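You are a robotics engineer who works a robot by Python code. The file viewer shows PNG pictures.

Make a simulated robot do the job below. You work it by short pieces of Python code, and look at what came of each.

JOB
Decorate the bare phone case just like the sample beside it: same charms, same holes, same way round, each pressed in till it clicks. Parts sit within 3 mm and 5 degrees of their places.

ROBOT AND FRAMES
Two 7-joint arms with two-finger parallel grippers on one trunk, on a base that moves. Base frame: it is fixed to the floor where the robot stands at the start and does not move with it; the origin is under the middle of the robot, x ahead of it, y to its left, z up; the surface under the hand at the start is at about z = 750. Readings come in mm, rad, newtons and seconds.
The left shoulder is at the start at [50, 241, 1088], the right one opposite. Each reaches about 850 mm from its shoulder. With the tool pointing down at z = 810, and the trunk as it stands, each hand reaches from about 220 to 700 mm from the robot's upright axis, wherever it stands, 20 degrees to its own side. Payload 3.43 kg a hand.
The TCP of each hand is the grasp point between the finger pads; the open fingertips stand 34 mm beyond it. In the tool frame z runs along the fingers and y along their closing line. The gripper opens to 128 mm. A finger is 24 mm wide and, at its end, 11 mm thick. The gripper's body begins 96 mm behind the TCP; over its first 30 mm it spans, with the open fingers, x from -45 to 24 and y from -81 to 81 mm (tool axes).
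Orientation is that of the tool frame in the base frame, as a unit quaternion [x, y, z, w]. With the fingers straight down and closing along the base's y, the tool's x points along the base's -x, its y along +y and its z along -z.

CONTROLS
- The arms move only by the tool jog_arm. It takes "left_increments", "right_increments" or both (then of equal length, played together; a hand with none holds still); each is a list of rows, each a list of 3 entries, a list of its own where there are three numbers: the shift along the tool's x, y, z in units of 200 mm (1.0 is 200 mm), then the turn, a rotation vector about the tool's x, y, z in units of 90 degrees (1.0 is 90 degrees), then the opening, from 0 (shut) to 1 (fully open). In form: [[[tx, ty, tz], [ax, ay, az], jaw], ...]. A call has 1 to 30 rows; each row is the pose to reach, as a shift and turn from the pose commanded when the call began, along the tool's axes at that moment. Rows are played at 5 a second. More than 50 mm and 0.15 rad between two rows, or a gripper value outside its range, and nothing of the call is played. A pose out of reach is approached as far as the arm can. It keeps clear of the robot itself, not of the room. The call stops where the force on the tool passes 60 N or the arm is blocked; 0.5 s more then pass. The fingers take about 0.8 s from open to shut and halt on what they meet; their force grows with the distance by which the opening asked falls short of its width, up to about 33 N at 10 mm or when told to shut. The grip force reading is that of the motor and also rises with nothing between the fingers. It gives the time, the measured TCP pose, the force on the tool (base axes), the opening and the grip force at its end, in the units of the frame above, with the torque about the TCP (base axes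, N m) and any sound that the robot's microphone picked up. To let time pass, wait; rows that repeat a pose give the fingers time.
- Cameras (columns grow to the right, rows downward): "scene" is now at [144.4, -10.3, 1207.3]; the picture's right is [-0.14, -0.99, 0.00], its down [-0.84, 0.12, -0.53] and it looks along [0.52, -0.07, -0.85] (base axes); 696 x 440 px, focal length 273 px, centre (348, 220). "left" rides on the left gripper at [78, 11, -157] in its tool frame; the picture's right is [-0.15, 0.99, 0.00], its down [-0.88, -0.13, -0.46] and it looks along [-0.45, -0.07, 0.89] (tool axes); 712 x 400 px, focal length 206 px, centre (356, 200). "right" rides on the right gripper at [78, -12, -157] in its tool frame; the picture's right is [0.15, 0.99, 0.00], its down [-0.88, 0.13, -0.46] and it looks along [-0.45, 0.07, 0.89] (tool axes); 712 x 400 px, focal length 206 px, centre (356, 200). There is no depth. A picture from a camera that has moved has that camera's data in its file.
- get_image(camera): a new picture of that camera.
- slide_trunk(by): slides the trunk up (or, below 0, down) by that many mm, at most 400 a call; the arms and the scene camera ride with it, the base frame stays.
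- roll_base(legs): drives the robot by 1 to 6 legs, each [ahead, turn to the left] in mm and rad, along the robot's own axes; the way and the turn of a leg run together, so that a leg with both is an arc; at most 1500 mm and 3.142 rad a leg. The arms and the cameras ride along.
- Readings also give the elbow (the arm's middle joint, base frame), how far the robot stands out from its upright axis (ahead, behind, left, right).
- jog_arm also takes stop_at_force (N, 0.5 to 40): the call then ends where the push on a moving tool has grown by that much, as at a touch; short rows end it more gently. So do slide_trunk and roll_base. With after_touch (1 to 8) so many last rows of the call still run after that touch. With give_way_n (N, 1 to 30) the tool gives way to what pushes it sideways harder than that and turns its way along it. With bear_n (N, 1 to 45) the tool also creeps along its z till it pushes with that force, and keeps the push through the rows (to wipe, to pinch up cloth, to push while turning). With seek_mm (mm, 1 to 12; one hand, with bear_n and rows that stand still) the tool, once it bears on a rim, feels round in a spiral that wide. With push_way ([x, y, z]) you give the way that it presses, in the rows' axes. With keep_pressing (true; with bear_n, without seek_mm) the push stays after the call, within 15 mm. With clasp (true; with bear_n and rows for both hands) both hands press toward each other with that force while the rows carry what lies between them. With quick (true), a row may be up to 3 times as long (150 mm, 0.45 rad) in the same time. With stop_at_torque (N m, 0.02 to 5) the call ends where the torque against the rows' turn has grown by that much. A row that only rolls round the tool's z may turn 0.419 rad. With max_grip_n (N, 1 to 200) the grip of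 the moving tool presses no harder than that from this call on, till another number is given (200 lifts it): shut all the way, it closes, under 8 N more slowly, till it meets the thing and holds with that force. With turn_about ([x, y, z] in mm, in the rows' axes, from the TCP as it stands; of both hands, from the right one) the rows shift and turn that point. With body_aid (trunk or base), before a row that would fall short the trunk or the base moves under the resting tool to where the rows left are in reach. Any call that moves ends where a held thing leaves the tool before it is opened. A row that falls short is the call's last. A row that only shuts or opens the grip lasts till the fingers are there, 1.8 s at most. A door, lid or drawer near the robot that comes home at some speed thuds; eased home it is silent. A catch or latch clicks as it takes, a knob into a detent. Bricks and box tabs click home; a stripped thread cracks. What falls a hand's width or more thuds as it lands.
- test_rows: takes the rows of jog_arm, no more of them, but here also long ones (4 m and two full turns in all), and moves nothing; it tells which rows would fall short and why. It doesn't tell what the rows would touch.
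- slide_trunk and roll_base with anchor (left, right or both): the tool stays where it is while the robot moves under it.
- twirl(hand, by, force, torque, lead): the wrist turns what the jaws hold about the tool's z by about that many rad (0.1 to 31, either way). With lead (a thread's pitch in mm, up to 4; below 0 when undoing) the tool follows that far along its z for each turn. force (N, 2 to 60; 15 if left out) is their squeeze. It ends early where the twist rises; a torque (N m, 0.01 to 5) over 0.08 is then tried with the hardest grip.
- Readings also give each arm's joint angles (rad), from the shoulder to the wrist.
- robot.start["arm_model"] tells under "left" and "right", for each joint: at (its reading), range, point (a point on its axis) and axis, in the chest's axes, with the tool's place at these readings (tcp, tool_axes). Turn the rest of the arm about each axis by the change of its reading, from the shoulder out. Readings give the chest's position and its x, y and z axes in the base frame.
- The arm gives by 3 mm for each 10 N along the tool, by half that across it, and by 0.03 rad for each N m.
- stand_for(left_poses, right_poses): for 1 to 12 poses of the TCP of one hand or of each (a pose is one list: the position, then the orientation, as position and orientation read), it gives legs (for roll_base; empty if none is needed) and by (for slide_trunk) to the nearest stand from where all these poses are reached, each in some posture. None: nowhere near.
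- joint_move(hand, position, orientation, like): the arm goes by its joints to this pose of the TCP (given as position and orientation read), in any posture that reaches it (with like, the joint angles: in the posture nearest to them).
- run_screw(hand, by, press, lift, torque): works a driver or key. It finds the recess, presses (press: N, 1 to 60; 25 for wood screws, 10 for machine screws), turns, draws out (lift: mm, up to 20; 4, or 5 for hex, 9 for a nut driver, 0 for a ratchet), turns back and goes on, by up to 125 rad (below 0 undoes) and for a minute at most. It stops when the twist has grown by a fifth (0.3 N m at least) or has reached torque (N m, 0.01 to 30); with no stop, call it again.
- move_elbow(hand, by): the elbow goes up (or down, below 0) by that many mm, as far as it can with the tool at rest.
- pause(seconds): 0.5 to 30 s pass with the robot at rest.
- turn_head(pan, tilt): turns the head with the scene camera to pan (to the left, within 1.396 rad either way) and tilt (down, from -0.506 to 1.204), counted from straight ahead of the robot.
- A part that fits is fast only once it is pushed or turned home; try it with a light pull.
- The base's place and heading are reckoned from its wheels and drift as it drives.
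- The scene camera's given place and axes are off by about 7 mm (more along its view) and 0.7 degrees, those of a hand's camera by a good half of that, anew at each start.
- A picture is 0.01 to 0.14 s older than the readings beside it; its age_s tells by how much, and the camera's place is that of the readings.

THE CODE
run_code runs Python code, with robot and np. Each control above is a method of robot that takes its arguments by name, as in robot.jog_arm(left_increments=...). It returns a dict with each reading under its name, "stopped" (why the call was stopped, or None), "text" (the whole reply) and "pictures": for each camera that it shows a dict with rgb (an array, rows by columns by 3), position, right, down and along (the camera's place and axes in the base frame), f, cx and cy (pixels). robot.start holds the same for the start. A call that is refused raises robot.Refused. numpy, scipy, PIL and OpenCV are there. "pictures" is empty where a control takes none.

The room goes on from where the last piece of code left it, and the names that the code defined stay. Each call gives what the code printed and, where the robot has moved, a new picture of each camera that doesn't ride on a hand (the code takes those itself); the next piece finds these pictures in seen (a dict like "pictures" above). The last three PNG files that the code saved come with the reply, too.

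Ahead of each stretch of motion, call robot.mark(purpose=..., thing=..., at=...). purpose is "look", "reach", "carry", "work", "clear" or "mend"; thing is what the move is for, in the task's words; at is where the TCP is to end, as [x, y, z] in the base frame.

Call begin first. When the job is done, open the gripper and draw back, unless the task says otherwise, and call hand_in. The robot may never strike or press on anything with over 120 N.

Request:
begin()

```text
The code runs in /workdir/runs/start0.
t: 0.0
left_position: [279.7, 119.1, 1081.6]
left_orientation: [0.001, 1.0, -0.001, 0.0]
left_contact_force: [-0.7, 0.1, -0.4]
left_torque: [0.02, 0.02, -0.01]
left_gripper_width: 127.8
left_gripper_force: 0.0
left_joint angles: [2.039, 0.602, -1.22, 2.061, -0.908, 1.881, -1.503]
left_elbow: [281.0, 400.7, 1215.7]
right_position: [496.5, -215.5, 1000.5]
right_orientation: [0.0, 1.0, 0.001, 0.0]
right_contact_force: [-1.2, -0.5, 0.0]
right_torque: [-0.02, -0.01, 0.01]
right_gripper_width: 128.1
right_gripper_force: 0.1
right_joint angles: [1.674, 0.658, -1.241, 1.51, -1.508, 1.965, -2.264]
right_elbow: [303.5, -414.0, 1119.5]
trunk travel left (down, up): [-259.0, 142.0]
robot x, y, heading: [0.4, -0.4, 0.005]
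stands out: [545.0, 280.0, 467.0, 487.0]
chest position: [-1.0, 0.8, 1086.4]
chest axes: [[1.0, 0.0, 0.0], [0.0, 1.0, 0.0], [0.0, 0.0, 1.0]]
head pan, tilt: [-0.138, 1.018]
at 0 s; pictures: scene
```

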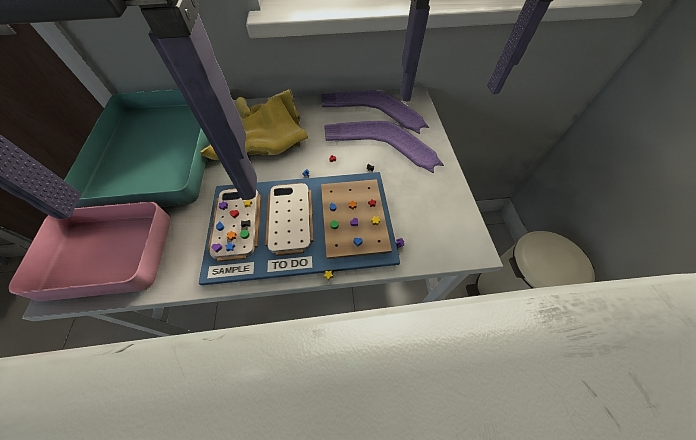

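```python
from PIL import Image
import json
print(robot.start.keys())
def save(p,name,crop=None,scale=1):
    im=Image.fromarray(p['rgb'])
    if crop: im=im.crop(crop)
    im=im.resize((int(im.width*scale),int(im.height*scale)),Image.LANCZOS)
    im.save(name)
pics={}
for c in ['scene','left','right']:
    r=robot.get_image(camera=c)
    p=r['pictures'][c]; pics[c]=p
    print(c,{k:v for k,v in p.items() if k!='rgb'})
save(pics['scene'],'s.png',(180,140,430,300),5)
save(pics['left'],'l.png',None,2)
save(pics['right'],'r.png',None,2)
print(robot.start['arm_model'])
```

```text
dict_keys(['stopped', 'text', 't', 'left_position', 'left_orientation', 'left_contact_force', 'left_torque', 'left_gripper_width', 'left_gripper_force', 'left_joint angles', 'left_elbow', 'right_position', 'right_orientation', 'right_contact_force', 'right_torque', 'right_gripper_width', 'right_gripper_force', 'right_joint angles', 'right_elbow', 'trunk travel left (down, up)', 'robot x, y, heading', 'stands out', 'chest position', 'chest axes', 'head pan, tilt', 'pictures', 'arm_model'])
scene {'position': array([ 144.4,  -10.3, 1207.3]), 'right': array([-0.1372, -0.9905,  0.    ]), 'down': array([-0.8427,  0.1167, -0.5257]), 'along': array([ 0.5207, -0.0721, -0.8507]), 'f': 273.4, 'cx': 348.0, 'cy': 220.0, 'age_s': 0.036}
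left {'position': array([ 202.3,  130.4, 1237.6]), 'right': array([ 0.1468,  0.9892, -0.002 ]), 'down': array([ 0.8817, -0.1299,  0.4535]), 'along': array([ 0.4484, -0.0684, -0.8912]), 'f': 206.1, 'cx': 356.0, 'cy': 200.0, 'age_s': 0.023}
right {'position': array([ 420.2, -227. , 1157. ]), 'right': array([-1.467e-01,  9.892e-01, -8.000e-04]), 'down': array([0.8807, 0.1309, 0.455 ]), 'along': array([ 0.4502,  0.0661, -0.8905]), 'f': 206.1, 'cx': 356.0, 'cy': 200.0, 'age_s': 0.027}
{'left': {'at': [2.03889, 0.60179, -1.21981, 2.06106, -0.90757, 1.88199, -1.5022], 'range': [[-1.15192, 2.96706], [-0.40143, 2.56563], [-2.56563, 2.56563], [0.03491, 2.51327], [-2.86234, 2.86234], [-2.00713, 2.00713], [-3.00197, 3.00197]], 'point': [[50.0, 176.7, 0.0], [50.0, 241.1, 0.0], [118.4, 293.8, 34.6], [284.5, 401.1, 126.2], [294.2, 312.7, 167.4], [281.0, 119.0, 230.1], [281.0, 119.0, 175.1]], 'axis': [[0.0, -1.0, 0.0], [-0.4512, 0.0, 0.8924], [-0.7357, -0.566, -0.3719], [0.5973, -0.2834, -0.7502], [0.0647, 0.9495, -0.3071], [0.9977, -0.0682, -0.0005], [0.0006, 0.0009, 1.0]], 'slides': [False, False, False, False, False, False, False], 'tcp': [280.9, 118.8, -5.9], 'tool_axes': [[-1.0, -0.0003, 0.0006], [-0.0003, 1.0, -0.0009], [-0.0006, -0.0009, -1.0]]}, 'right': {'at': [1.6729, 0.65886, -1.24163, 1.51006, -1.50884, 1.96542, -2.26404], 'range': [[-1.15192, 2.96706], [-0.40143, 2.56563], [-2.56563, 2.56563], [0.03491, 2.51327], [-2.86234, 2.86234], [-2.00713, 2.00713], [-3.00197, 3.00197]], 'point': [[50.0, -176.8, 0.0], [50.0, -241.2, 0.0], [123.2, -298.1, 7.5], [304.7, -416.0, 32.6], [376.4, -361.0, 70.7], [496.8, -216.2, 149.2], [496.8, -216.2, 94.2]], 'axis': [[0.0, -1.0, 0.0], [0.1019, 0.0, -0.9948], [0.7866, -0.6122, 0.0806], [-0.2934, -0.2556, 0.9212], [0.5901, 0.7097, 0.3849], [-0.7689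, 0.6394, -0.0001], [0.0003, 0.0002, -1.0]], 'slides': [False, False, False, False, False, False, False], 'tcp': [496.9, -216.1, -86.8], 'tool_axes': [[-1.0, 0.0005, -0.0003], [0.0005, 1.0, 0.0002], [0.0003, 0.0002, -1.0]]}}
at 0 s; pictures: s.png, l.png, r.png
```

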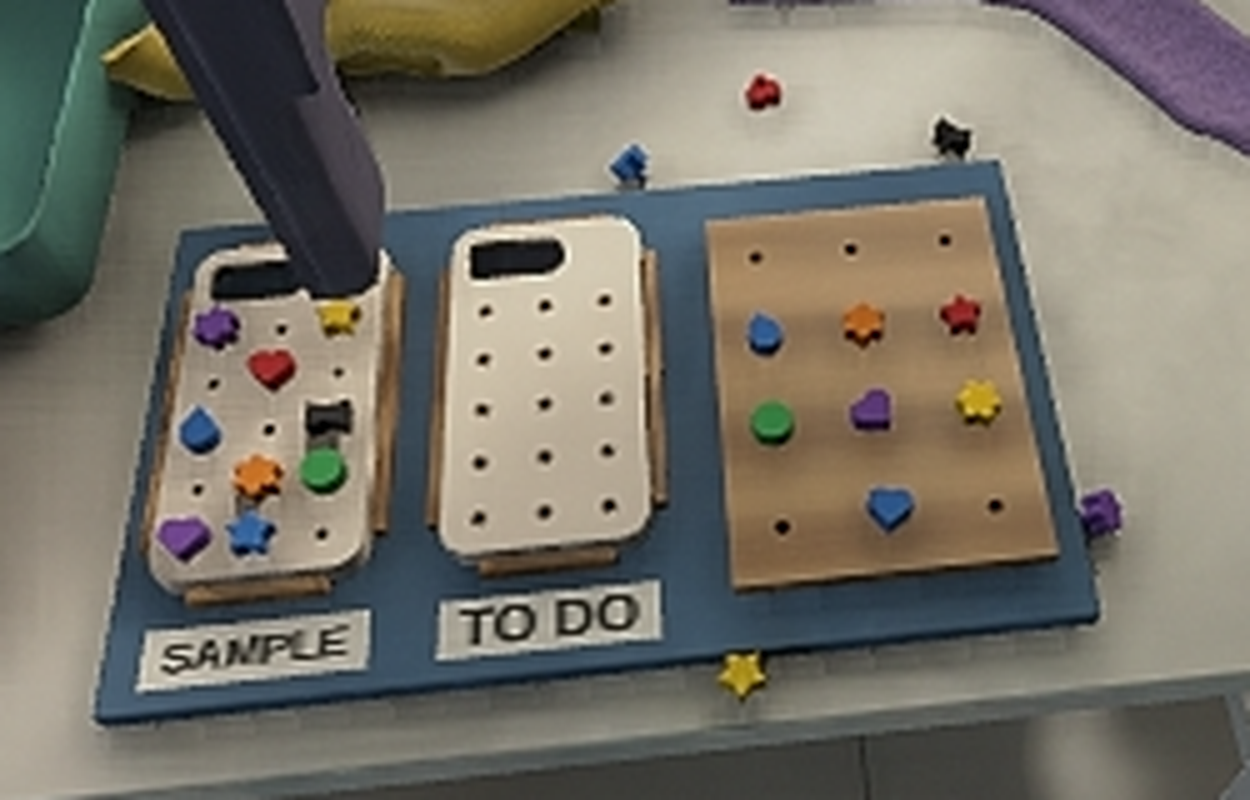

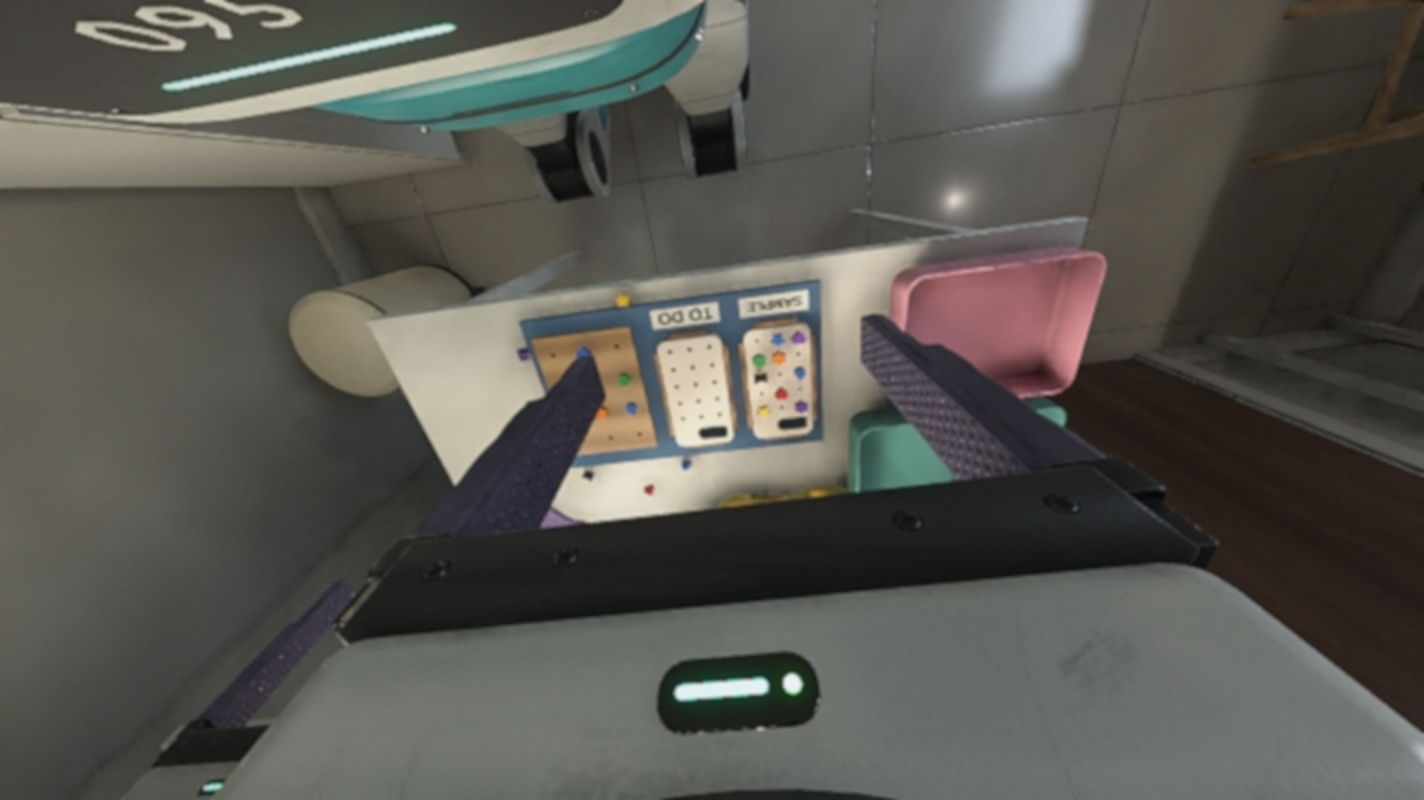

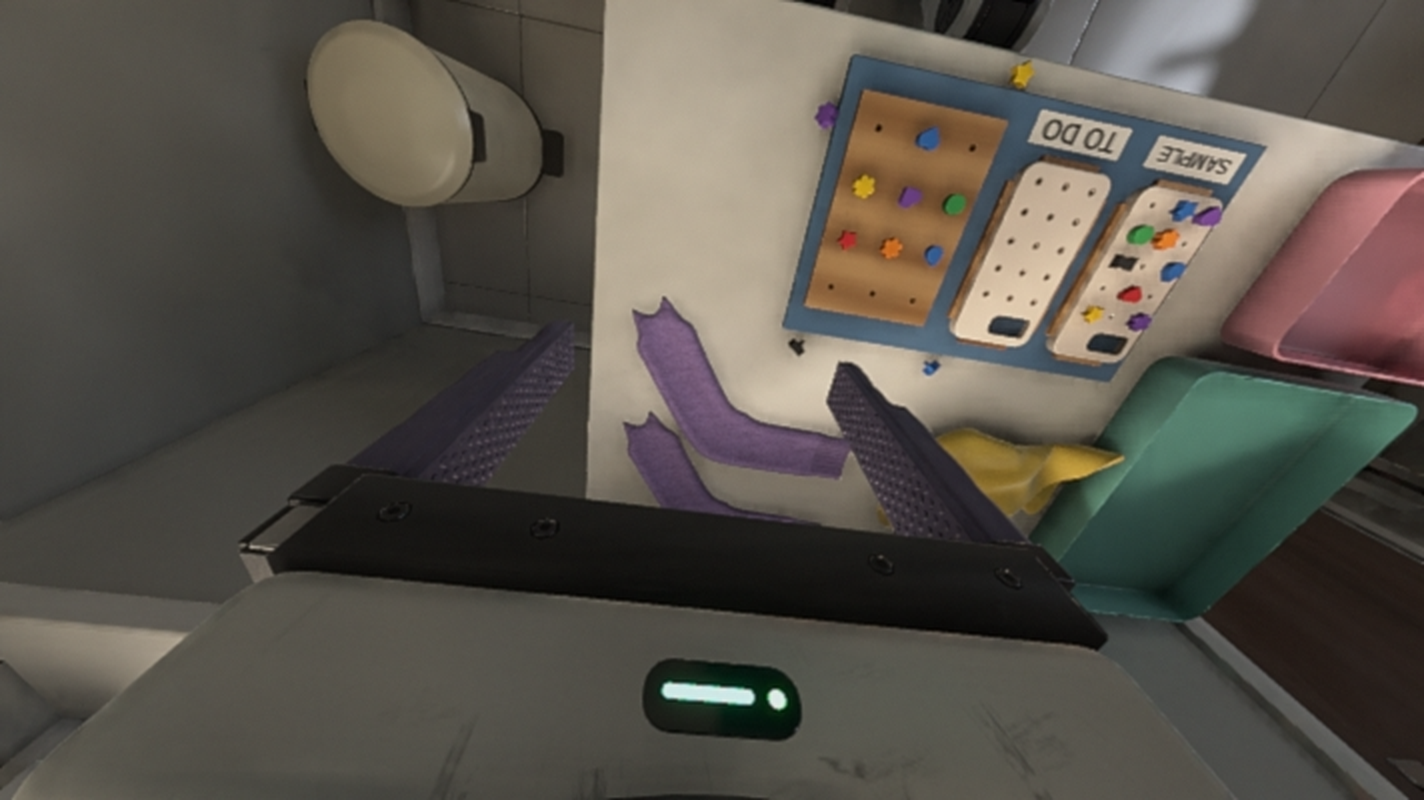

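```python
import cv2
from scipy.spatial.transform import Rotation as Rot
def ray(p,u,v):
    d=p['along']+p['right']*(u-p['cx'])/p['f']+p['down']*(v-p['cy'])/p['f']
    return d/np.linalg.norm(d)
def onz(p,u,v,z):
    d=ray(p,u,v); o=np.array(p['position']); return o+d*(z-o[2])/d[2]
def proj(p,X):
    d=np.array(X,float)-p['position']
    z=d@p['along']
    return np.stack([p['cx']+p['f']*(d@p['right'])/z,p['cy']+p['f']*(d@p['down'])/z],-1)
def tri(obs):
    A=np.zeros((3,3));b=np.zeros(3)
    for p,u,v in obs:
        d=ray(p,u,v);M=np.eye(3)-np.outer(d,d);A+=M;b+=M@p['position']
    X=np.linalg.solve(A,b)
    return X,[np.round(proj(p,X)-[u,v],1) for p,u,v in obs]
def montage(items,name,half=14,scale=12,cols=5):
    n=len(items);S=2*half*scale
    M=Image.new('RGB',(S*min(cols,n),S*((n+cols-1)//cols)))
    for i,(p,u,v) in enumerate(items):
        u=int(round(u));v=int(round(v))
        im=Image.fromarray(p['rgb']).crop((u-half,v-half,u+half,v+half)).resize((S,S),Image.BICUBIC)
        M.paste(im,((i%cols)*S,(i//cols)*S))
    M.save(name)
S,L,R=pics['scene'],pics['left'],pics['right']
loose={'red':[(S,332.5,158.5),(L,324.5,244.5)],
'blue':[(S,306,172.5),(L,343,232),(R,465.5,183.5)],
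'black':[(S,370.5,167),(L,294.5,237.5),(R,398,173)],
'purple':[(S,400.5,242.5),(L,262,177),(R,413,57.5)],
'yellow':[(S,328.5,274.5),(L,311.5,150),(R,511,36.5)],
'green':[(S,334.5,224.5),(L,312,189.5),(R,477,102)],
'hole00':[(S,277,202.4),(L,359.5,207),(R,516.5,151)],
'hole42':[(S,301.8,241.2),(L,336,176),(R,519,90.5)],
'boardhole':[(S,336.6,245.4),(L,309,173),(R,486,73.5)],
'sgreen':[(S,244.6,233.8),(L,379.5,180),(R,570.5,117)],
}
for k,o in loose.items(): print(k,*tri(o))
montage([loose[k][0] for k in ['red','blue','black','purple','yellow']]+[loose[k][-1] for k in ['red','blue','black','purple','yellow']],'m.png',half=11,scale=14)
save(R,'r.png',(380,10,650,200),5)
```

```text
red [608.13181035 -34.36467663 725.43525697] [array([-1.2,  2.8]), array([-1. ,  2.1])]
blue [556.23312243  32.41982321 742.95171357] [array([-2.6,  3.3]), array([-2. ,  2.2]), array([-0.3,  0.5])]
black [ 556.6950927  -115.54464503  738.48805051] [array([-1.5,  3.1]), array([-1.7,  1.7]), array([0.3, 1. ])]
purple [ 355.088878   -138.92520497  746.30308171] [array([0.2, 4.1]), array([-1.4,  2.1]), array([1.4, 2.4])]
yellow [306.90019407   3.1618118  753.51625934] [array([-1.2,  5.6]), array([-1.9,  3.1]), array([0.8, 2.2])]
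green [402.06310278 -17.38394236 762.10557569] [array([-1.6,  4.1]), array([-1.6,  2.5]), array([0.3, 1. ])]
hole00 [471.57229618  93.26150758 758.96077624] [array([-3.1,  3.6]), array([-2.1,  2.4]), array([-0.5,  0.4])]
hole42 [375.76090341  47.51064651 759.74735994] [array([-2.8,  4.7]), array([-2.5,  2.6]), array([0. , 1.8])]
boardhole [359.85883022 -16.34996456 756.48635289] [array([-1.6,  4.8]), array([-2. ,  2.6]), array([0.6, 1.8])]
sgreen [400.89395306 151.43335365 767.0614072 ] [array([-4.2,  5. ]), array([-2.8,  3.3]), array([-0.5,  0.9])]
at 0 s; pictures: m.png, r.png
```

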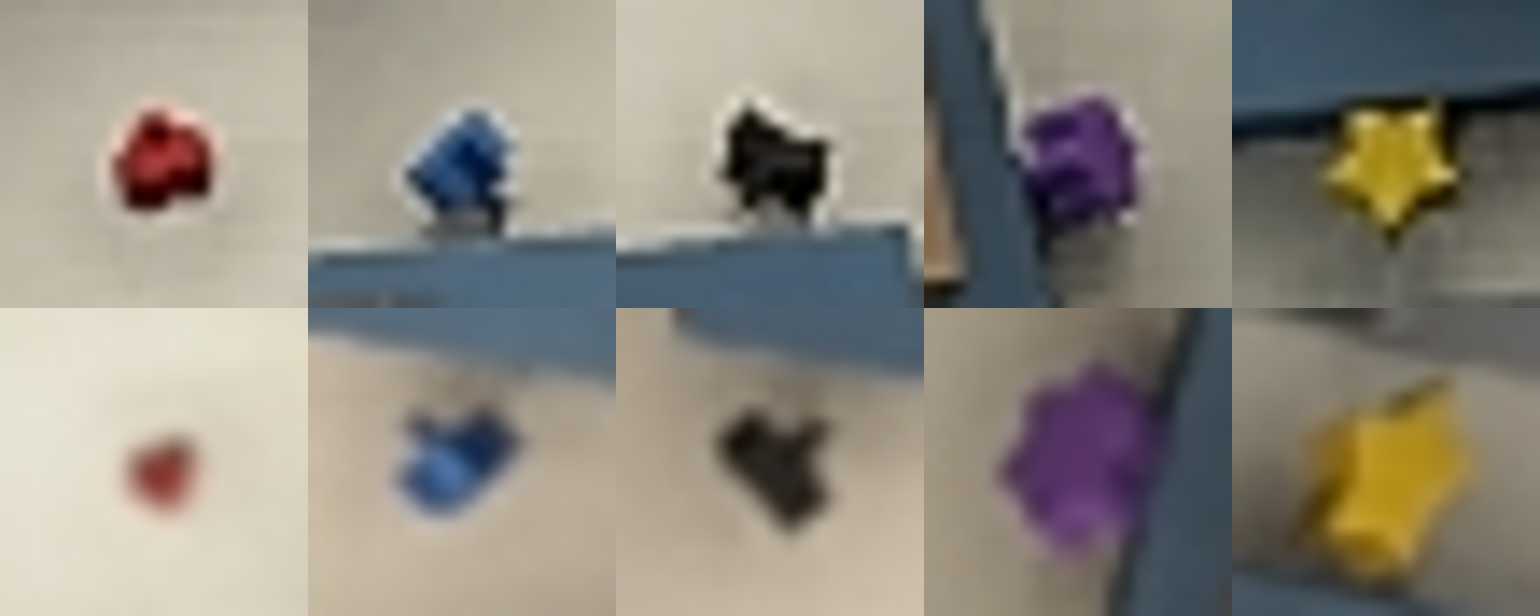

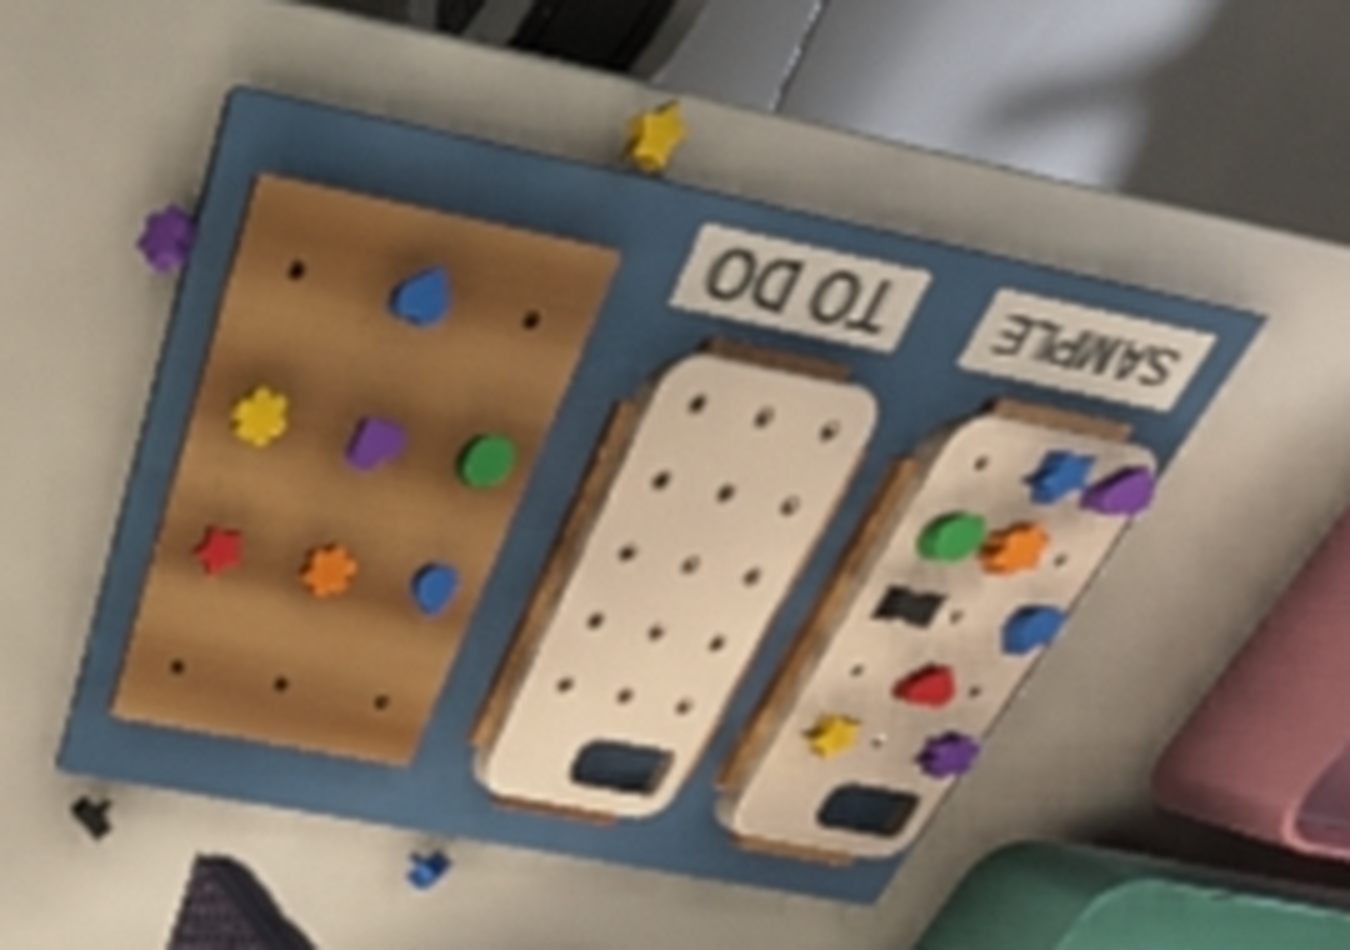

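```python
import pickle,time
from scipy.spatial.transform import Slerp
RD=np.diag([-1.,1.,-1.])
def Rz(deg): return Rot.from_euler('z',deg,degrees=True).as_matrix()
def Rx(deg): return Rot.from_euler('x',deg,degrees=True).as_matrix()
def Ry(deg): return Rot.from_euler('y',deg,degrees=True).as_matrix()
def down(yaw): return Rz(yaw)@RD
st=robot.start
cmd={h:[np.array(st[h+'_position'],float),RD.copy(),1.0] for h in ['left','right']}
last=st; LOG=[]; SHOTS=[]
def meas(h,r=None):
    r=r or last
    return np.array(r[h+'_position'],float),Rot.from_quat(r[h+'_orientation']).as_matrix()
def shot(c,tag=''):
    r=robot.get_image(camera=c); p=dict(r['pictures'][c]); p['cam']=c; p['tag']=tag; p['id']=len(SHOTS)
    p['read']={k:v for k,v in last.items() if k not in('pictures','text','arm_model')}
    p['cmd']={h:[cmd[h][0].copy(),cmd[h][1].copy(),cmd[h][2]] for h in cmd}
    SHOTS.append(p); return p
for c in ['scene','left','right']: shot(c,'start')
def rows_from(h,poses):
    p0,R0,_=cmd[h]
    return [[(R0.T@(p-p0)/200).tolist(),(Rot.from_matrix(R0.T@Rm).as_rotvec()/(np.pi/2)).tolist(),float(np.clip(j,0,1))] for p,Rm,j in poses]
def path(h,wps,v=30,w=0.11,n=None,ease=True,blend=0.0,start=None):
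    """wps: list of (p,R,jaw); smooth rows through them"""
    W=[tuple(start or cmd[h])]+[(np.array(p,float),Rm,j) for p,Rm,j in wps]
    seg=[max(np.linalg.norm(b[0]-a[0])/v,Rot.from_matrix(a[1].T@b[1]).magnitude()/w,1e-3) for a,b in zip(W,W[1:])]
    T=np.r_[0,np.cumsum(seg)]
    if n is None: n=int(np.ceil(T[-1]*(1.25 if ease else 1)))+(1 if ease else 0)
    n=max(n,1)
    s=np.arange(1,n+1)/n
    if ease and n>2:
        a=0.2; vv=1/(1-a)
        s=np.where(s<a,vv*s*s/(2*a),np.where(s>1-a,1-vv*(1-s)**2/(2*a),vv*(s-a/2)))
    t=np.clip(s*T[-1],0,T[-1])
    sl=Slerp(T,Rot.from_matrix([x[1] for x in W]))
    P=np.array([x[0] for x in W]);J=np.array([x[2] for x in W])
    def pos(tt): return np.array([np.interp(tt,T,P[:,k]) for k in range(3)]).T
    out=[]
    for tt in t:
        b=min(blend,tt,T[-1]-tt)
        p=pos(np.linspace(tt-b,tt+b,9)).mean(0)
        out.append((p,sl(tt).as_matrix(),float(np.interp(tt,T,J))))
    return out
def report(r,hs):
    for h in hs:
        p,Rm=meas(h,r)
        print(h,'t',r['t'],'pos',p,'err',np.round(p-cmd[h][0],1),'rot',np.round(Rot.from_matrix(Rm@cmd[h][1].T).as_rotvec(degrees=True),2),'F',r[h+'_contact_force'],'T',r[h+'_torque'],'w',r[h+'_gripper_width'],'g',r[h+'_gripper_force'],'stop',r['stopped'])
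    ex={k:v for k,v in r.items() if k not in st and k!='pictures'}
    if ex: print('  extra',ex)
def play(left=None,right=None,quiet=False,**kw):
    global last
    a={}
    if left: a['left_increments']=rows_from('left',left)
    if right: a['right_increments']=rows_from('right',right)
    r=robot.jog_arm(**a,**kw); last=r
    hs=[]
    for h,ps in (('left',left),('right',right)):
        if ps: cmd[h]=[np.array(ps[-1][0],float),ps[-1][1].copy(),ps[-1][2]]; hs.append(h)
    LOG.append(({h:[cmd[h][0].copy(),cmd[h][1].copy(),cmd[h][2]] for h in cmd},{k:v for k,v in r.items() if k!='pictures'}))
    if not quiet: report(r,hs)
    return r
def test(left=None,right=None):
    a={}
    if left: a['left_increments']=rows_from('left',left)
    if right: a['right_increments']=rows_from('right',right)
    return robot.test_rows(**a)['text']
print(test(right=[(np.array([445,-80,925.]),RD,.6),(np.array([402,-17,800.]),RD,.3),(np.array([400,50,800.]),RD,.3)]))
robot.mark(purpose='reach',thing='green round charm',at=[402,-17,850])
r=play(right=path('right',[([440,-75,915],RD,0.6)]))
print(r['text'],r['pictures'].keys())
a=shot('right','in1')
r=play(right=path('right',[([402,-17,850],RD,0.3)]))
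b=shot('right','hover green'); s=shot('scene','hover green')
for p in (a,b): print({k:p[k] for k in ['position','right','down','along','age_s']})
save(a,'a.png',None,2);save(b,'b.png',None,2)
```

```text
every row is in reach
right t 2.5 pos [440.2 -75.6 914. ] err [ 0.2 -0.6 -1. ] rot [-0.11  0.   -0.11] F [-0.3, 0.1, -0.2] T [-0.02, 0.01, 0.02] w 76.2 g 0.1 stop None
  extra {"right joints allow a turn about the tool's z of": [4.887, -1.047]}
t: 2.5
left_position: [279.7, 119.0, 1081.5]
left_orientation: [0.001, 1.0, -0.001, 0.0]
left_contact_force: [-0.4, -0.5, 0.0]
left_torque: [0.02, 0.01, -0.01]
left_gripper_width: 127.8
left_gripper_force: 0.0
left_joint angles: [2.04, 0.602, -1.22, 2.059, -0.908, 1.883, -1.503]
left_elbow: [281.0, 400.7, 1215.7]
right_position: [440.2, -75.6, 914.0]
right_orientation: [0.001, 1.0, -0.001, 0.0]
right_contact_force: [-0.3, 0.1, -0.2]
right_torque: [-0.02, 0.01, 0.02]
right_gripper_width: 76.2
right_gripper_force: 0.1
right_joint angles: [1.656, 0.44, -1.478, 1.717, -1.475, 1.689, -1.852]
right_elbow: [335.9, -353.7, 1111.1]
right joints allow a turn about the tool's z of: [4.887, -1.047]
trunk travel left (down, up): [-259.0, 142.0]
robot x, y, heading: [0.4, -0.4, 0.005]
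stands out: [485.0, 280.0, 467.0, 414.0]
chest position: [-1.0, 0.8, 1086.0]
chest axes: [[1.0, 0.0, 0.0], [0.0, 1.0, 0.0], [0.0, 0.0, 1.0]]
head pan, tilt: [-0.138, 1.018] dict_keys([])
right t 3.9 pos [402.1 -18.  850.5] err [ 0.1 -1.   0.5] rot [-0.11  0.   -0.11] F [0.1, 0.4, 0.0] T [-0.01, 0.02, 0.03] w 38.3 g 0.1 stop None
  extra {"right joints allow a turn about the tool's z of": [4.712, -1.222]}
{'position': array([ 364.2,  -85.6, 1070.9]), 'right': array([-0.1439,  0.9896, -0.0043]), 'down': array([0.881 , 0.1301, 0.455 ]), 'along': array([ 0.4508,  0.0618, -0.8906]), 'age_s': 0.041}
{'position': array([ 325.5,  -27.8, 1007. ]), 'right': array([-0.1431,  0.9897, -0.0039]), 'down': array([0.8812, 0.1292, 0.4549]), 'along': array([ 0.4507,  0.0616, -0.8906]), 'age_s': 0.033}
at 4 s; pictures: scene, a.png, b.png
```

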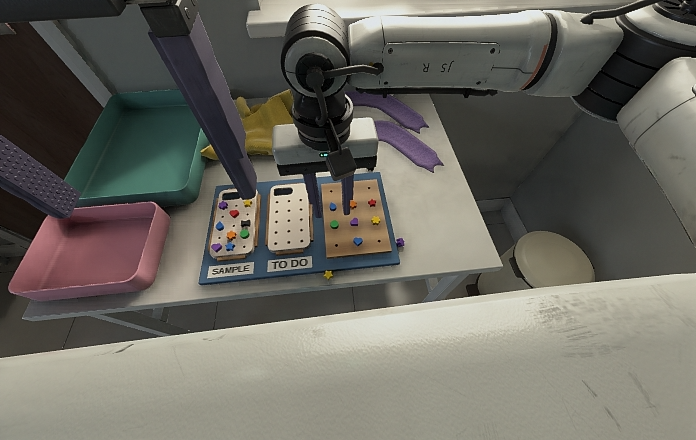

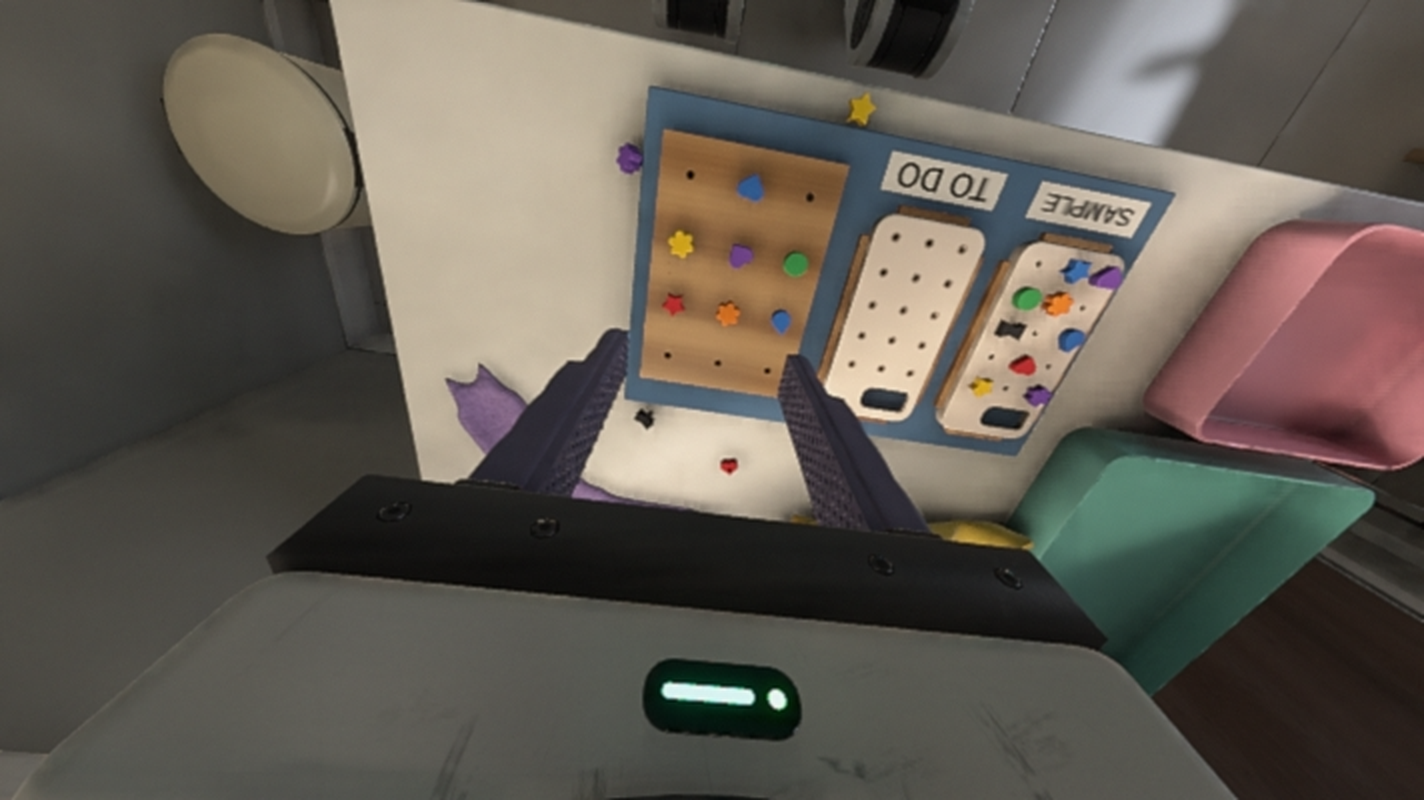

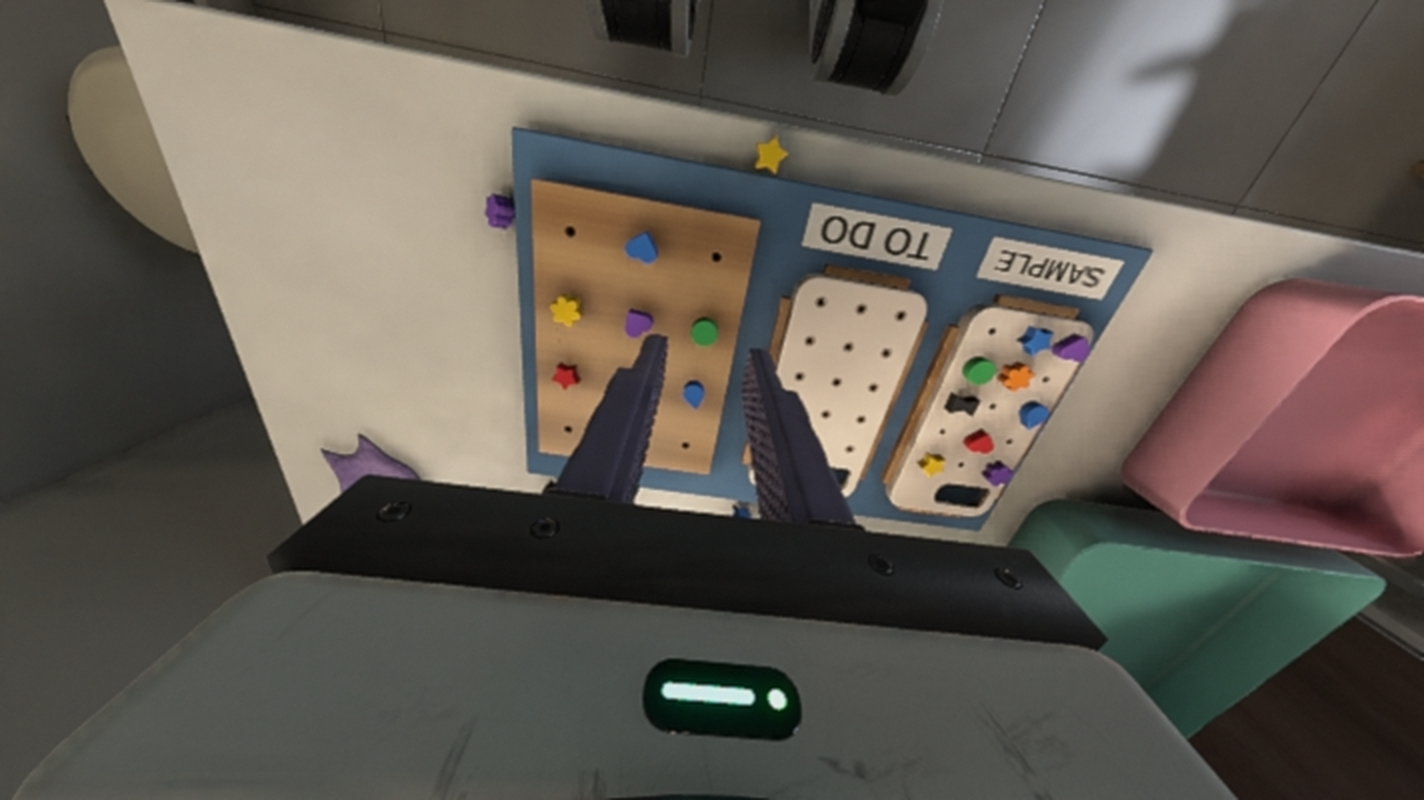

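```python
def shot(c,tag='',n=4):
    ims=[]
    for i in range(n):
        r=robot.get_image(camera=c); ims.append(r['pictures'][c]['rgb'].astype(np.float32))
    p=dict(r['pictures'][c]); p['cam']=c; p['tag']=tag; p['id']=len(SHOTS)
    p['f32']=np.mean(ims,0); p['rgb']=np.clip(p['f32']+.5,0,255).astype(np.uint8); p['noise']=float(np.std(ims,0).mean())
    p['read']={k:v for k,v in last.items() if k not in('pictures','text','arm_model')}
    p['cmd']={h:[cmd[h][0].copy(),cmd[h][1].copy(),cmd[h][2]] for h in cmd}
    SHOTS.append(p); return p
t0=time.time()
b2=shot('right','hover green avg',6); print(b2['noise'],time.time()-t0,b2['position'],robot.get_image(camera='right')['text'][:200])
print([(p['id'],p['cam'],p['tag']) for p in SHOTS])
save(b2,'a.png',(440,140,560,265),10)
save(b2,'b.png',(230,55,470,260),6)
```

```text
3.2929816246032715 1.8472051620483398 [ 325.5  -27.8 1007. ] taken
[(0, 'scene', 'start'), (1, 'left', 'start'), (2, 'right', 'start'), (3, 'right', 'in1'), (4, 'right', 'hover green'), (5, 'scene', 'hover green'), (6, 'right', 'hover green avg')]
at 4 s; pictures: a.png, b.png
```

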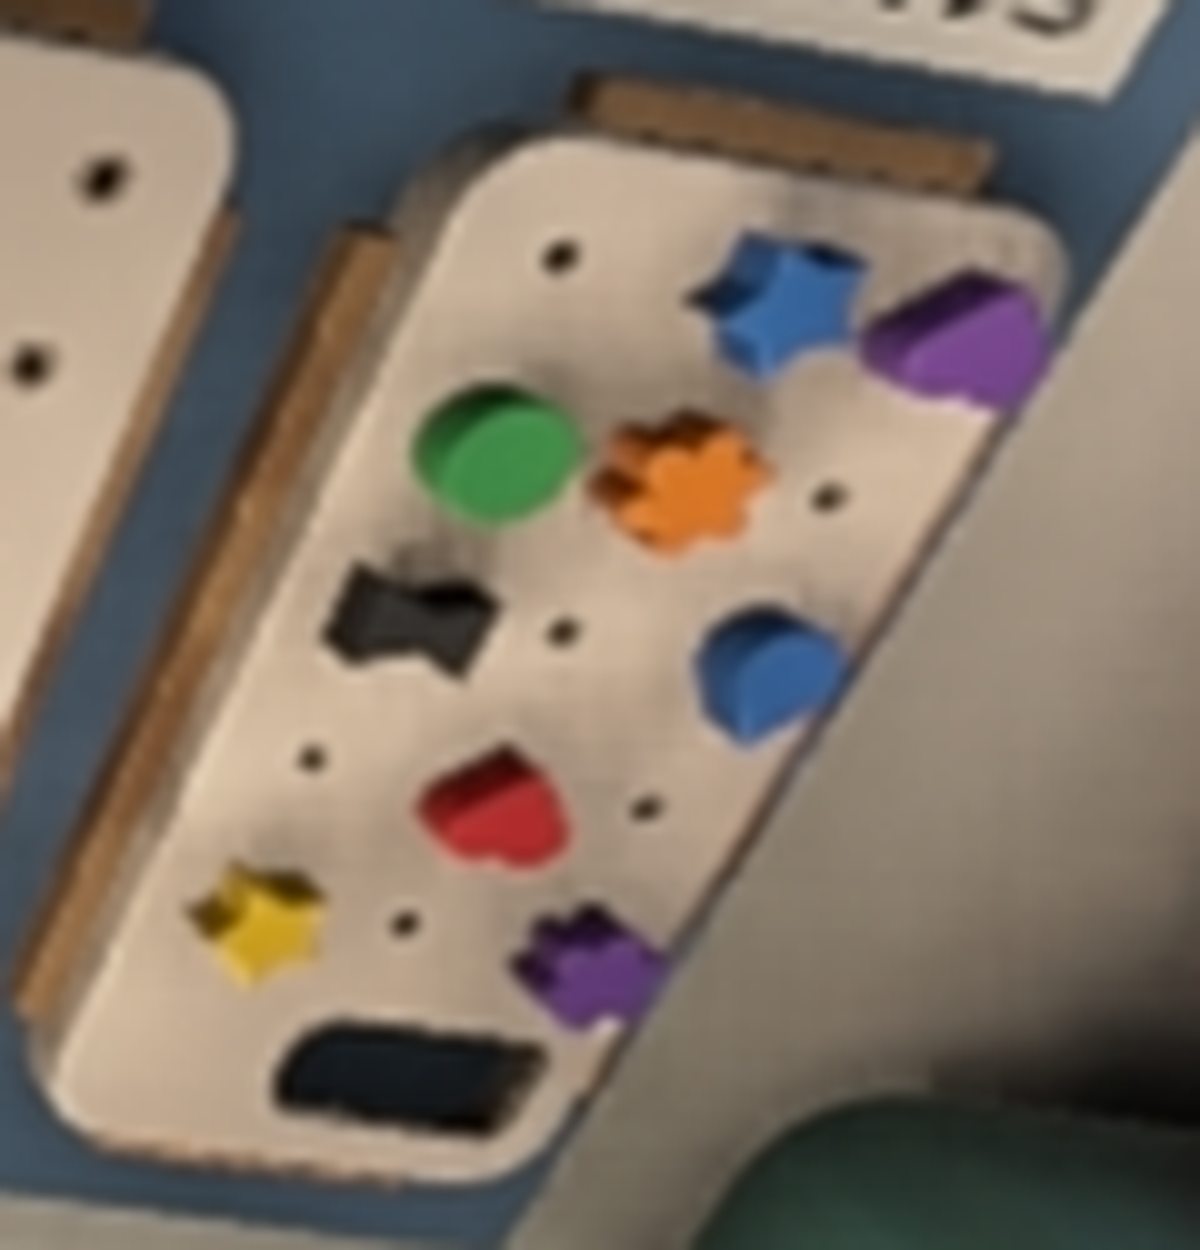

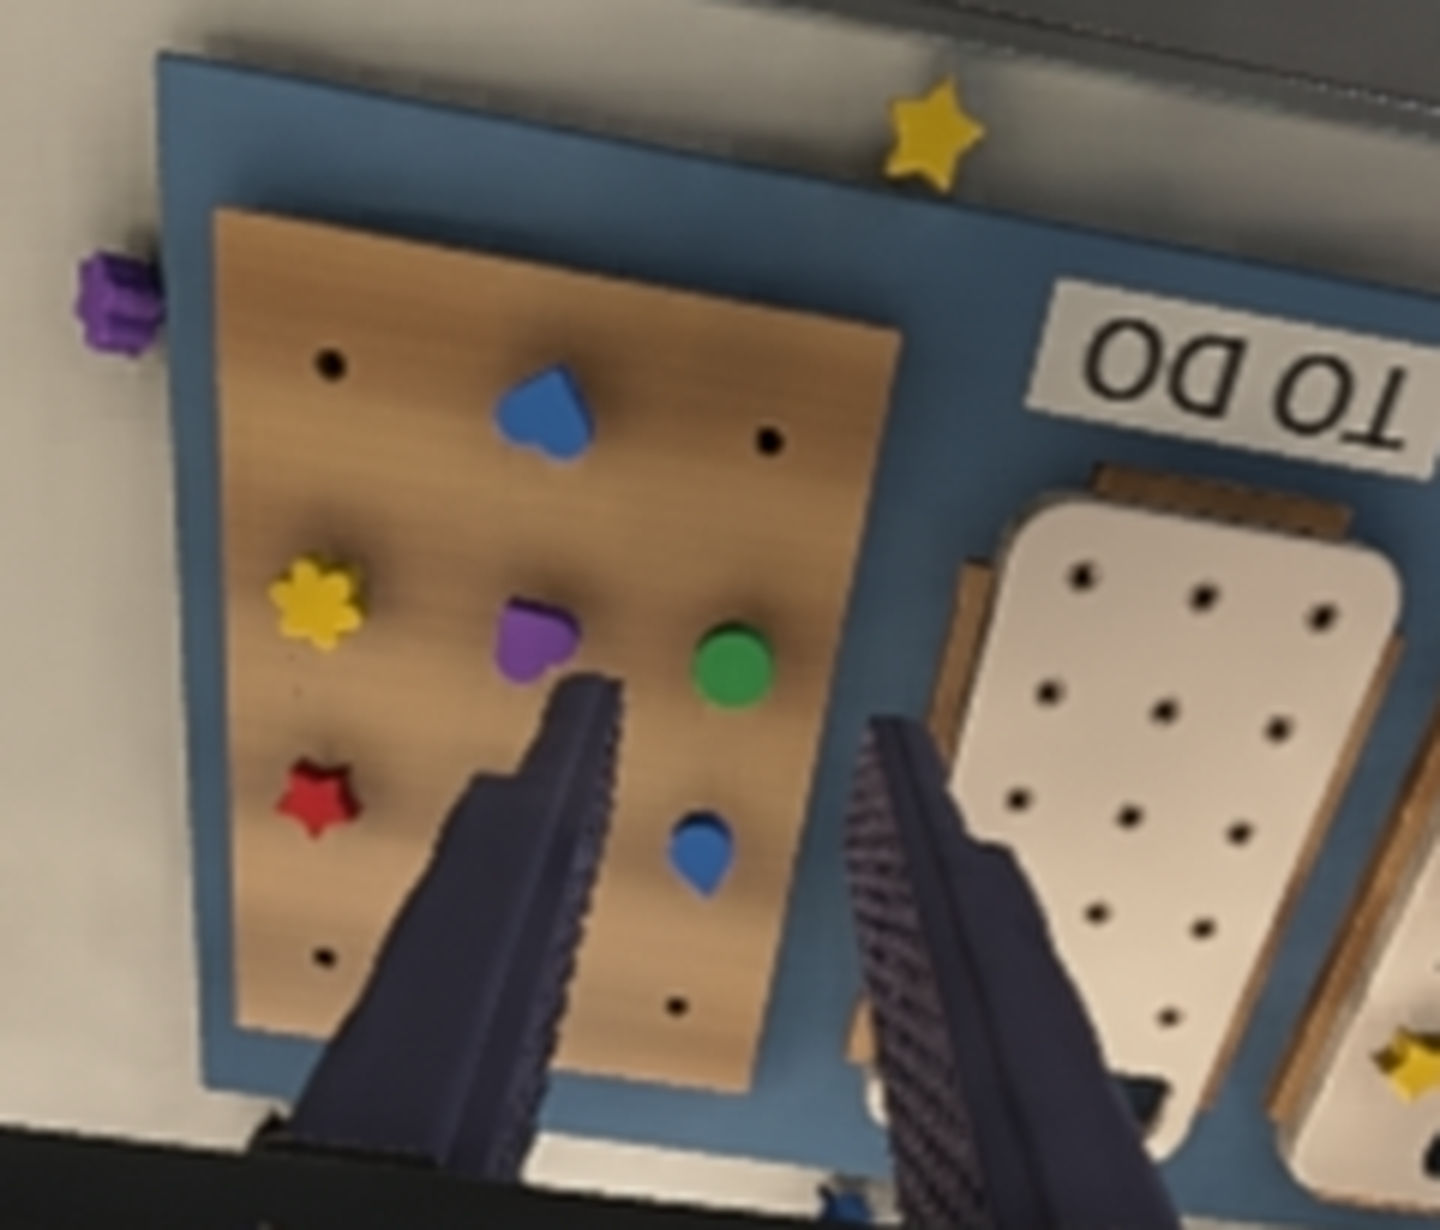

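```python
from scipy.optimize import least_squares
from scipy import ndimage as ndi
def gray(p):
    if 'g' not in p: p['g']=(p['f32'] if 'f32' in p else p['rgb'].astype(np.float32)).mean(2)
    return p['g']
def blob(p,u,v,sr=3,h=4):
    g=gray(p); H,W=g.shape
    iu,iv=int(u),int(v)
    m=sr+h+3
    if not(m<iu<W-m and m<iv<H-m): return None
    if 'dog' not in p: p['dog']=ndi.gaussian_filter(g,1.0)-ndi.gaussian_filter(g,2.5)
    w=p['dog'][iv-sr:iv+sr+1,iu-sr:iu+sr+1]
    k=np.unravel_index(w.argmin(),w.shape); iv+=k[0]-sr; iu+=k[1]-sr
    pa=g[iv-h:iv+h+1,iu-h:iu+h+1]; Y,X=np.mgrid[-h:h+1,-h:h+1]
    def f(q):
        x=X-q[0];y=Y-q[1]
        return (q[2]+q[7]*X+q[8]*Y-q[3]*np.exp(-np.abs(q[4]*x*x+q[5]*y*y+q[6]*x*y)**1.3)-pa).ravel()
    s=least_squares(f,[0,0,np.median(pa),np.median(pa)-pa.min(),.3,.3,0,0,0],max_nfev=60)
    q=s.x; rms=np.sqrt(np.mean(s.fun**2))
    if q[3]<15 or rms>0.09*q[3] or abs(q[0])>1.5 or abs(q[1])>1.5 or min(q[4],q[5])<0.05 or q[2]<70: return None
    return iu+q[0]+.5,iv+q[1]+.5
# seeds (pixels) -> homographies for first association
seeds={
0:{'T':{(0,0):(277,202.4),(0,2):(301,200),(4,0):(275.8,243.4),(4,2):(301.8,241.2)},'B':{(0,0):(331.2,191.6),(0,2):(369,188.2),(3,0):(336.6,245.4),(3,2):(379,241.2)},'S':{(0,1):(236.4,205.8),(1,2):(247.6,214.4),(3,0):(219.4,238),(4,2):(244.4,246.8)}},
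2:{'T':{(0,0):(516.8,151.2),(0,2):(493,147),(4,0):(545.6,96),(4,2):(519.6,90.6)},'B':{(0,0):(456.2,150.4),(0,2):(415.4,143.4),(3,0):(486.2,74),(3,2):(439.2,64)},'S':{(1,0):(575,148.4),(1,2):(551.2,144),(3,0):(592,122),(4,2):(576,102.6)}},
3:{'T':{(0,0):(455,186.5),(0,2):(426,182),(4,0):(481,124.5),(4,2):(447.5,118.5)},'B':{(0,0):(383.5,185.5),(0,2):(334,177.5),(3,0):(405,98.5),(3,2):(345,87.5)},'S':{(0,1):(502.5,194),(1,2):(495.5,178),(3,0):(542,154),(4,2):(519,132)}},
6:{'T':{(0,0):(425,224.5),(2,2):(399.7,188.2),(4,0):(450.5,157.8),(4,2):(410.3,151.2)},'B':{(0,0):(342.8,222.7),(0,2):(284,214.6),(3,0):(358.2,128.5),(3,2):(285,115.7)},'S':{(0,1):(480.4,232.2),(1,2):(471.2,215.8),(3,0):(522.8,189.8),(4,2):(496,165.6)}},
1:{'T':{(0,0):(359.3,206.5),(0,2):(341.5,209),(4,0):(354.7,173.5),(4,2):(335.7,176)}}}
EMPTY={'T':[(i,j) for i in range(5) for j in range(3)],'S':[(0,1),(1,0),(1,2),(2,1),(3,0),(4,2)],'B':[(0,0),(0,1),(0,2),(3,0),(3,2)]}
OBS={}
for sid,d in seeds.items():
    p=SHOTS[sid]; o={}
    for g,pts in d.items():
        Hm,_=cv2.findHomography(np.float32(list(pts.keys())),np.float32(list(pts.values())))
        for ij in EMPTY[g]:
            q=Hm@[*ij,1]; b=blob(p,q[0]/q[2],q[1]/q[2],2,3)
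            if b: o[(g,*ij)]=b
    OBS[sid]=o; print(sid,len(o))
G0=np.array([423,70,760,0, 423,172,760,0, 417,-54,757,0, 24,22,38,38.])
def hole(G,g,i,j):
    k={'T':0,'S':4,'B':8}[g]
    d=np.array([(1.5-i)*G[14],(1-j)*G[15],0]) if g=='B' else np.array([(2-i)*G[12],(1-j)*G[13],0])
    c,s=np.cos(np.radians(G[k+3])),np.sin(np.radians(G[k+3]))
    return G[k:k+3]+[c*d[0]-s*d[1],s*d[0]+c*d[1],0]
def rawR(p):
    if 'R0' not in p:
        U,_,V=np.linalg.svd(np.stack([p['right'],p['down'],p['along']],1)); p['R0']=U@V
    return p['R0']
def mkcam(p,c,e=np.zeros(6)):
    R0=rawR(p); Rc=Rot.from_rotvec(np.radians(e[3:])).as_matrix()@R0@Rot.from_rotvec(np.radians(c[3:6])).as_matrix()
    return dict(position=p['position']+R0@c[:3]+e[:3],R=Rc,right=Rc[:,0],down=Rc[:,1],along=Rc[:,2],f=p['f']*(1+c[6]),k=c[7],cx=p['cx']+c[8],cy=p['cy']+c[9])
def proj(p,X):
    d=np.array(X,float)-p['position']; z=d@p['along']; x=d@p['right']/z; y=d@p['down']/z
    s=p['f']*(1+p.get('k',0)*(x*x+y*y))
    return np.stack([p['cx']+s*x,p['cy']+s*y],-1)
def ray(p,u,v):
    xd=(u-p['cx'])/p['f'];yd=(v-p['cy'])/p['f'];x,y=xd,yd
    for _ in range(8):
        s=1+p.get('k',0)*(x*x+y*y);x=xd/s;y=yd/s
    d=p['along']+p['right']*x+p['down']*y
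    return d/np.linalg.norm(d)
CN=['scene','left','right']
def bundle(intr=(0.02,0.05,3)):
    ids=sorted(OBS)
    def un(x): return x[:16],{c:x[16+10*i:26+10*i] for i,c in enumerate(CN)},{s:x[46+6*i:52+6*i] for i,s in enumerate(ids)}
    def f(x,v=False):
        G,C,E=un(x); r=[]
        for s in ids:
            p=SHOTS[s]; cam=mkcam(p,C[p['cam']],E[s])
            X=np.array([hole(G,*k) for k in OBS[s]]); e=proj(cam,X)-np.array(list(OBS[s].values()))
            if v: print(s,p['cam'],len(X),'rms',np.sqrt((e**2).mean()).round(3),E[s].round(2))
            r+= [e.ravel()/0.1,E[s]/[.4,.4,.4,.1,.1,.1]]
        for c in CN:
            k=1 if c=='scene' else .6
            r.append(C[c]/[5*k,5*k,8*k,.6*k,.6*k,.6*k,intr[0],intr[1],intr[2],intr[2]])
        return np.concatenate(r)
    s=least_squares(f,np.r_[G0,np.zeros(30+6*len(ids))],loss='soft_l1',f_scale=2)
    f(s.x,True); sd=np.sqrt(np.diag(np.linalg.pinv(s.jac.T@s.jac)))
    G,C,E=un(s.x); print('cost',s.cost);print(G.round(2));print(sd[:16].round(2))
    for i,c in enumerate(CN): print(c,C[c].round(3),sd[16+10*i:26+10*i].round(3))
    return G,C,E
np.set_printoptions(suppress=True,linewidth=200)
G,C,E=bundle((1e-5,1e-5,1e-3))
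G,C,E=bundle()
```

```text
0 26
2 25
3 26
6 22
1 15
0 scene 26 rms 0.056 [-0.03 -0.01  0.02  0.01  0.01  0.02]
1 left 15 rms 0.04 [ 0.04 -0.04 -0.   -0.02 -0.03 -0.03]
2 right 25 rms 0.115 [ 0.05  0.03  0.02  0.   -0.06  0.01]
3 right 26 rms 0.086 [-0.29 -0.05  0.11  0.01  0.08  0.01]
6 right 22 rms 0.06 [ 0.21  0.07 -0.15  0.01 -0.01  0.  ]
cost 67.32915815852246
[420.78  70.13 768.55  -1.03 422.58 175.27 768.71  -1.03 420.79 -57.16 764.09  -0.94  23.52  24.07  42.04  40.11]
[2.61 2.57 3.48 0.18 2.65 2.63 3.5  0.18 2.61 2.55 3.47 0.18 0.06 0.07 0.1  0.11]
scene [  1.771   1.458 -18.879  -0.326  -0.486  -0.417  -0.     -0.     -0.     -0.   ] [2.638 2.489 3.601 0.157 0.177 0.181 0.    0.    0.001 0.001]
left [-2.207  2.304  2.992 -0.492 -0.421  0.303  0.     0.     0.    -0.   ] [2.619 2.601 3.595 0.285 0.282 0.217 0.    0.    0.001 0.001]
right [ 3.339 -0.764  2.427  0.013  0.53  -0.066 -0.     0.     0.     0.   ] [2.519 2.299 3.557 0.09  0.127 0.158 0.    0.    0.001 0.001]
0 scene 26 rms 0.056 [-0.01 -0.01  0.02  0.    0.01  0.01]
1 left 15 rms 0.041 [ 0.02 -0.02  0.    0.   -0.01 -0.03]
2 right 25 rms 0.114 [ 0.09  0.04  0.    0.01 -0.05  0.01]
3 right 26 rms 0.086 [-0.28 -0.06  0.06  0.01  0.08  0.  ]
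6 right 22 rms 0.061 [ 0.17  0.05 -0.09  0.01 -0.02 -0.01]
cost 63.95871991592547
[419.49  68.17 768.89  -1.16 421.57 173.12 768.94  -1.16 419.17 -58.87 764.48  -1.09  23.41  24.01  41.84  40.03]
[3.93 2.53 4.17 0.2  3.88 2.63 4.18 0.21 4.05 2.53 4.18 0.2  0.16 0.11 0.28 0.17]
scene [  1.585   0.035 -10.994  -0.511  -0.275  -0.329  -0.015  -0.005   0.002  -0.337] [2.673 2.655 6.959 0.408 0.363 0.191 0.013 0.011 1.686 2.181]
left [-1.02   1.299  1.121 -0.12  -0.127  0.327  0.007  0.003  2.501 -1.534] [2.581 2.618 4.464 0.34  0.344 0.227 0.012 0.049 1.606 1.783]
right [ 1.769 -0.733  2.795  0.043  0.456  0.065 -0.004  0.001 -0.247  1.077] [2.432 2.41  4.384 0.173 0.177 0.184 0.007 0.002 0.721 1.667]
at 4 s; pictures: none, as the robot has not moved
```

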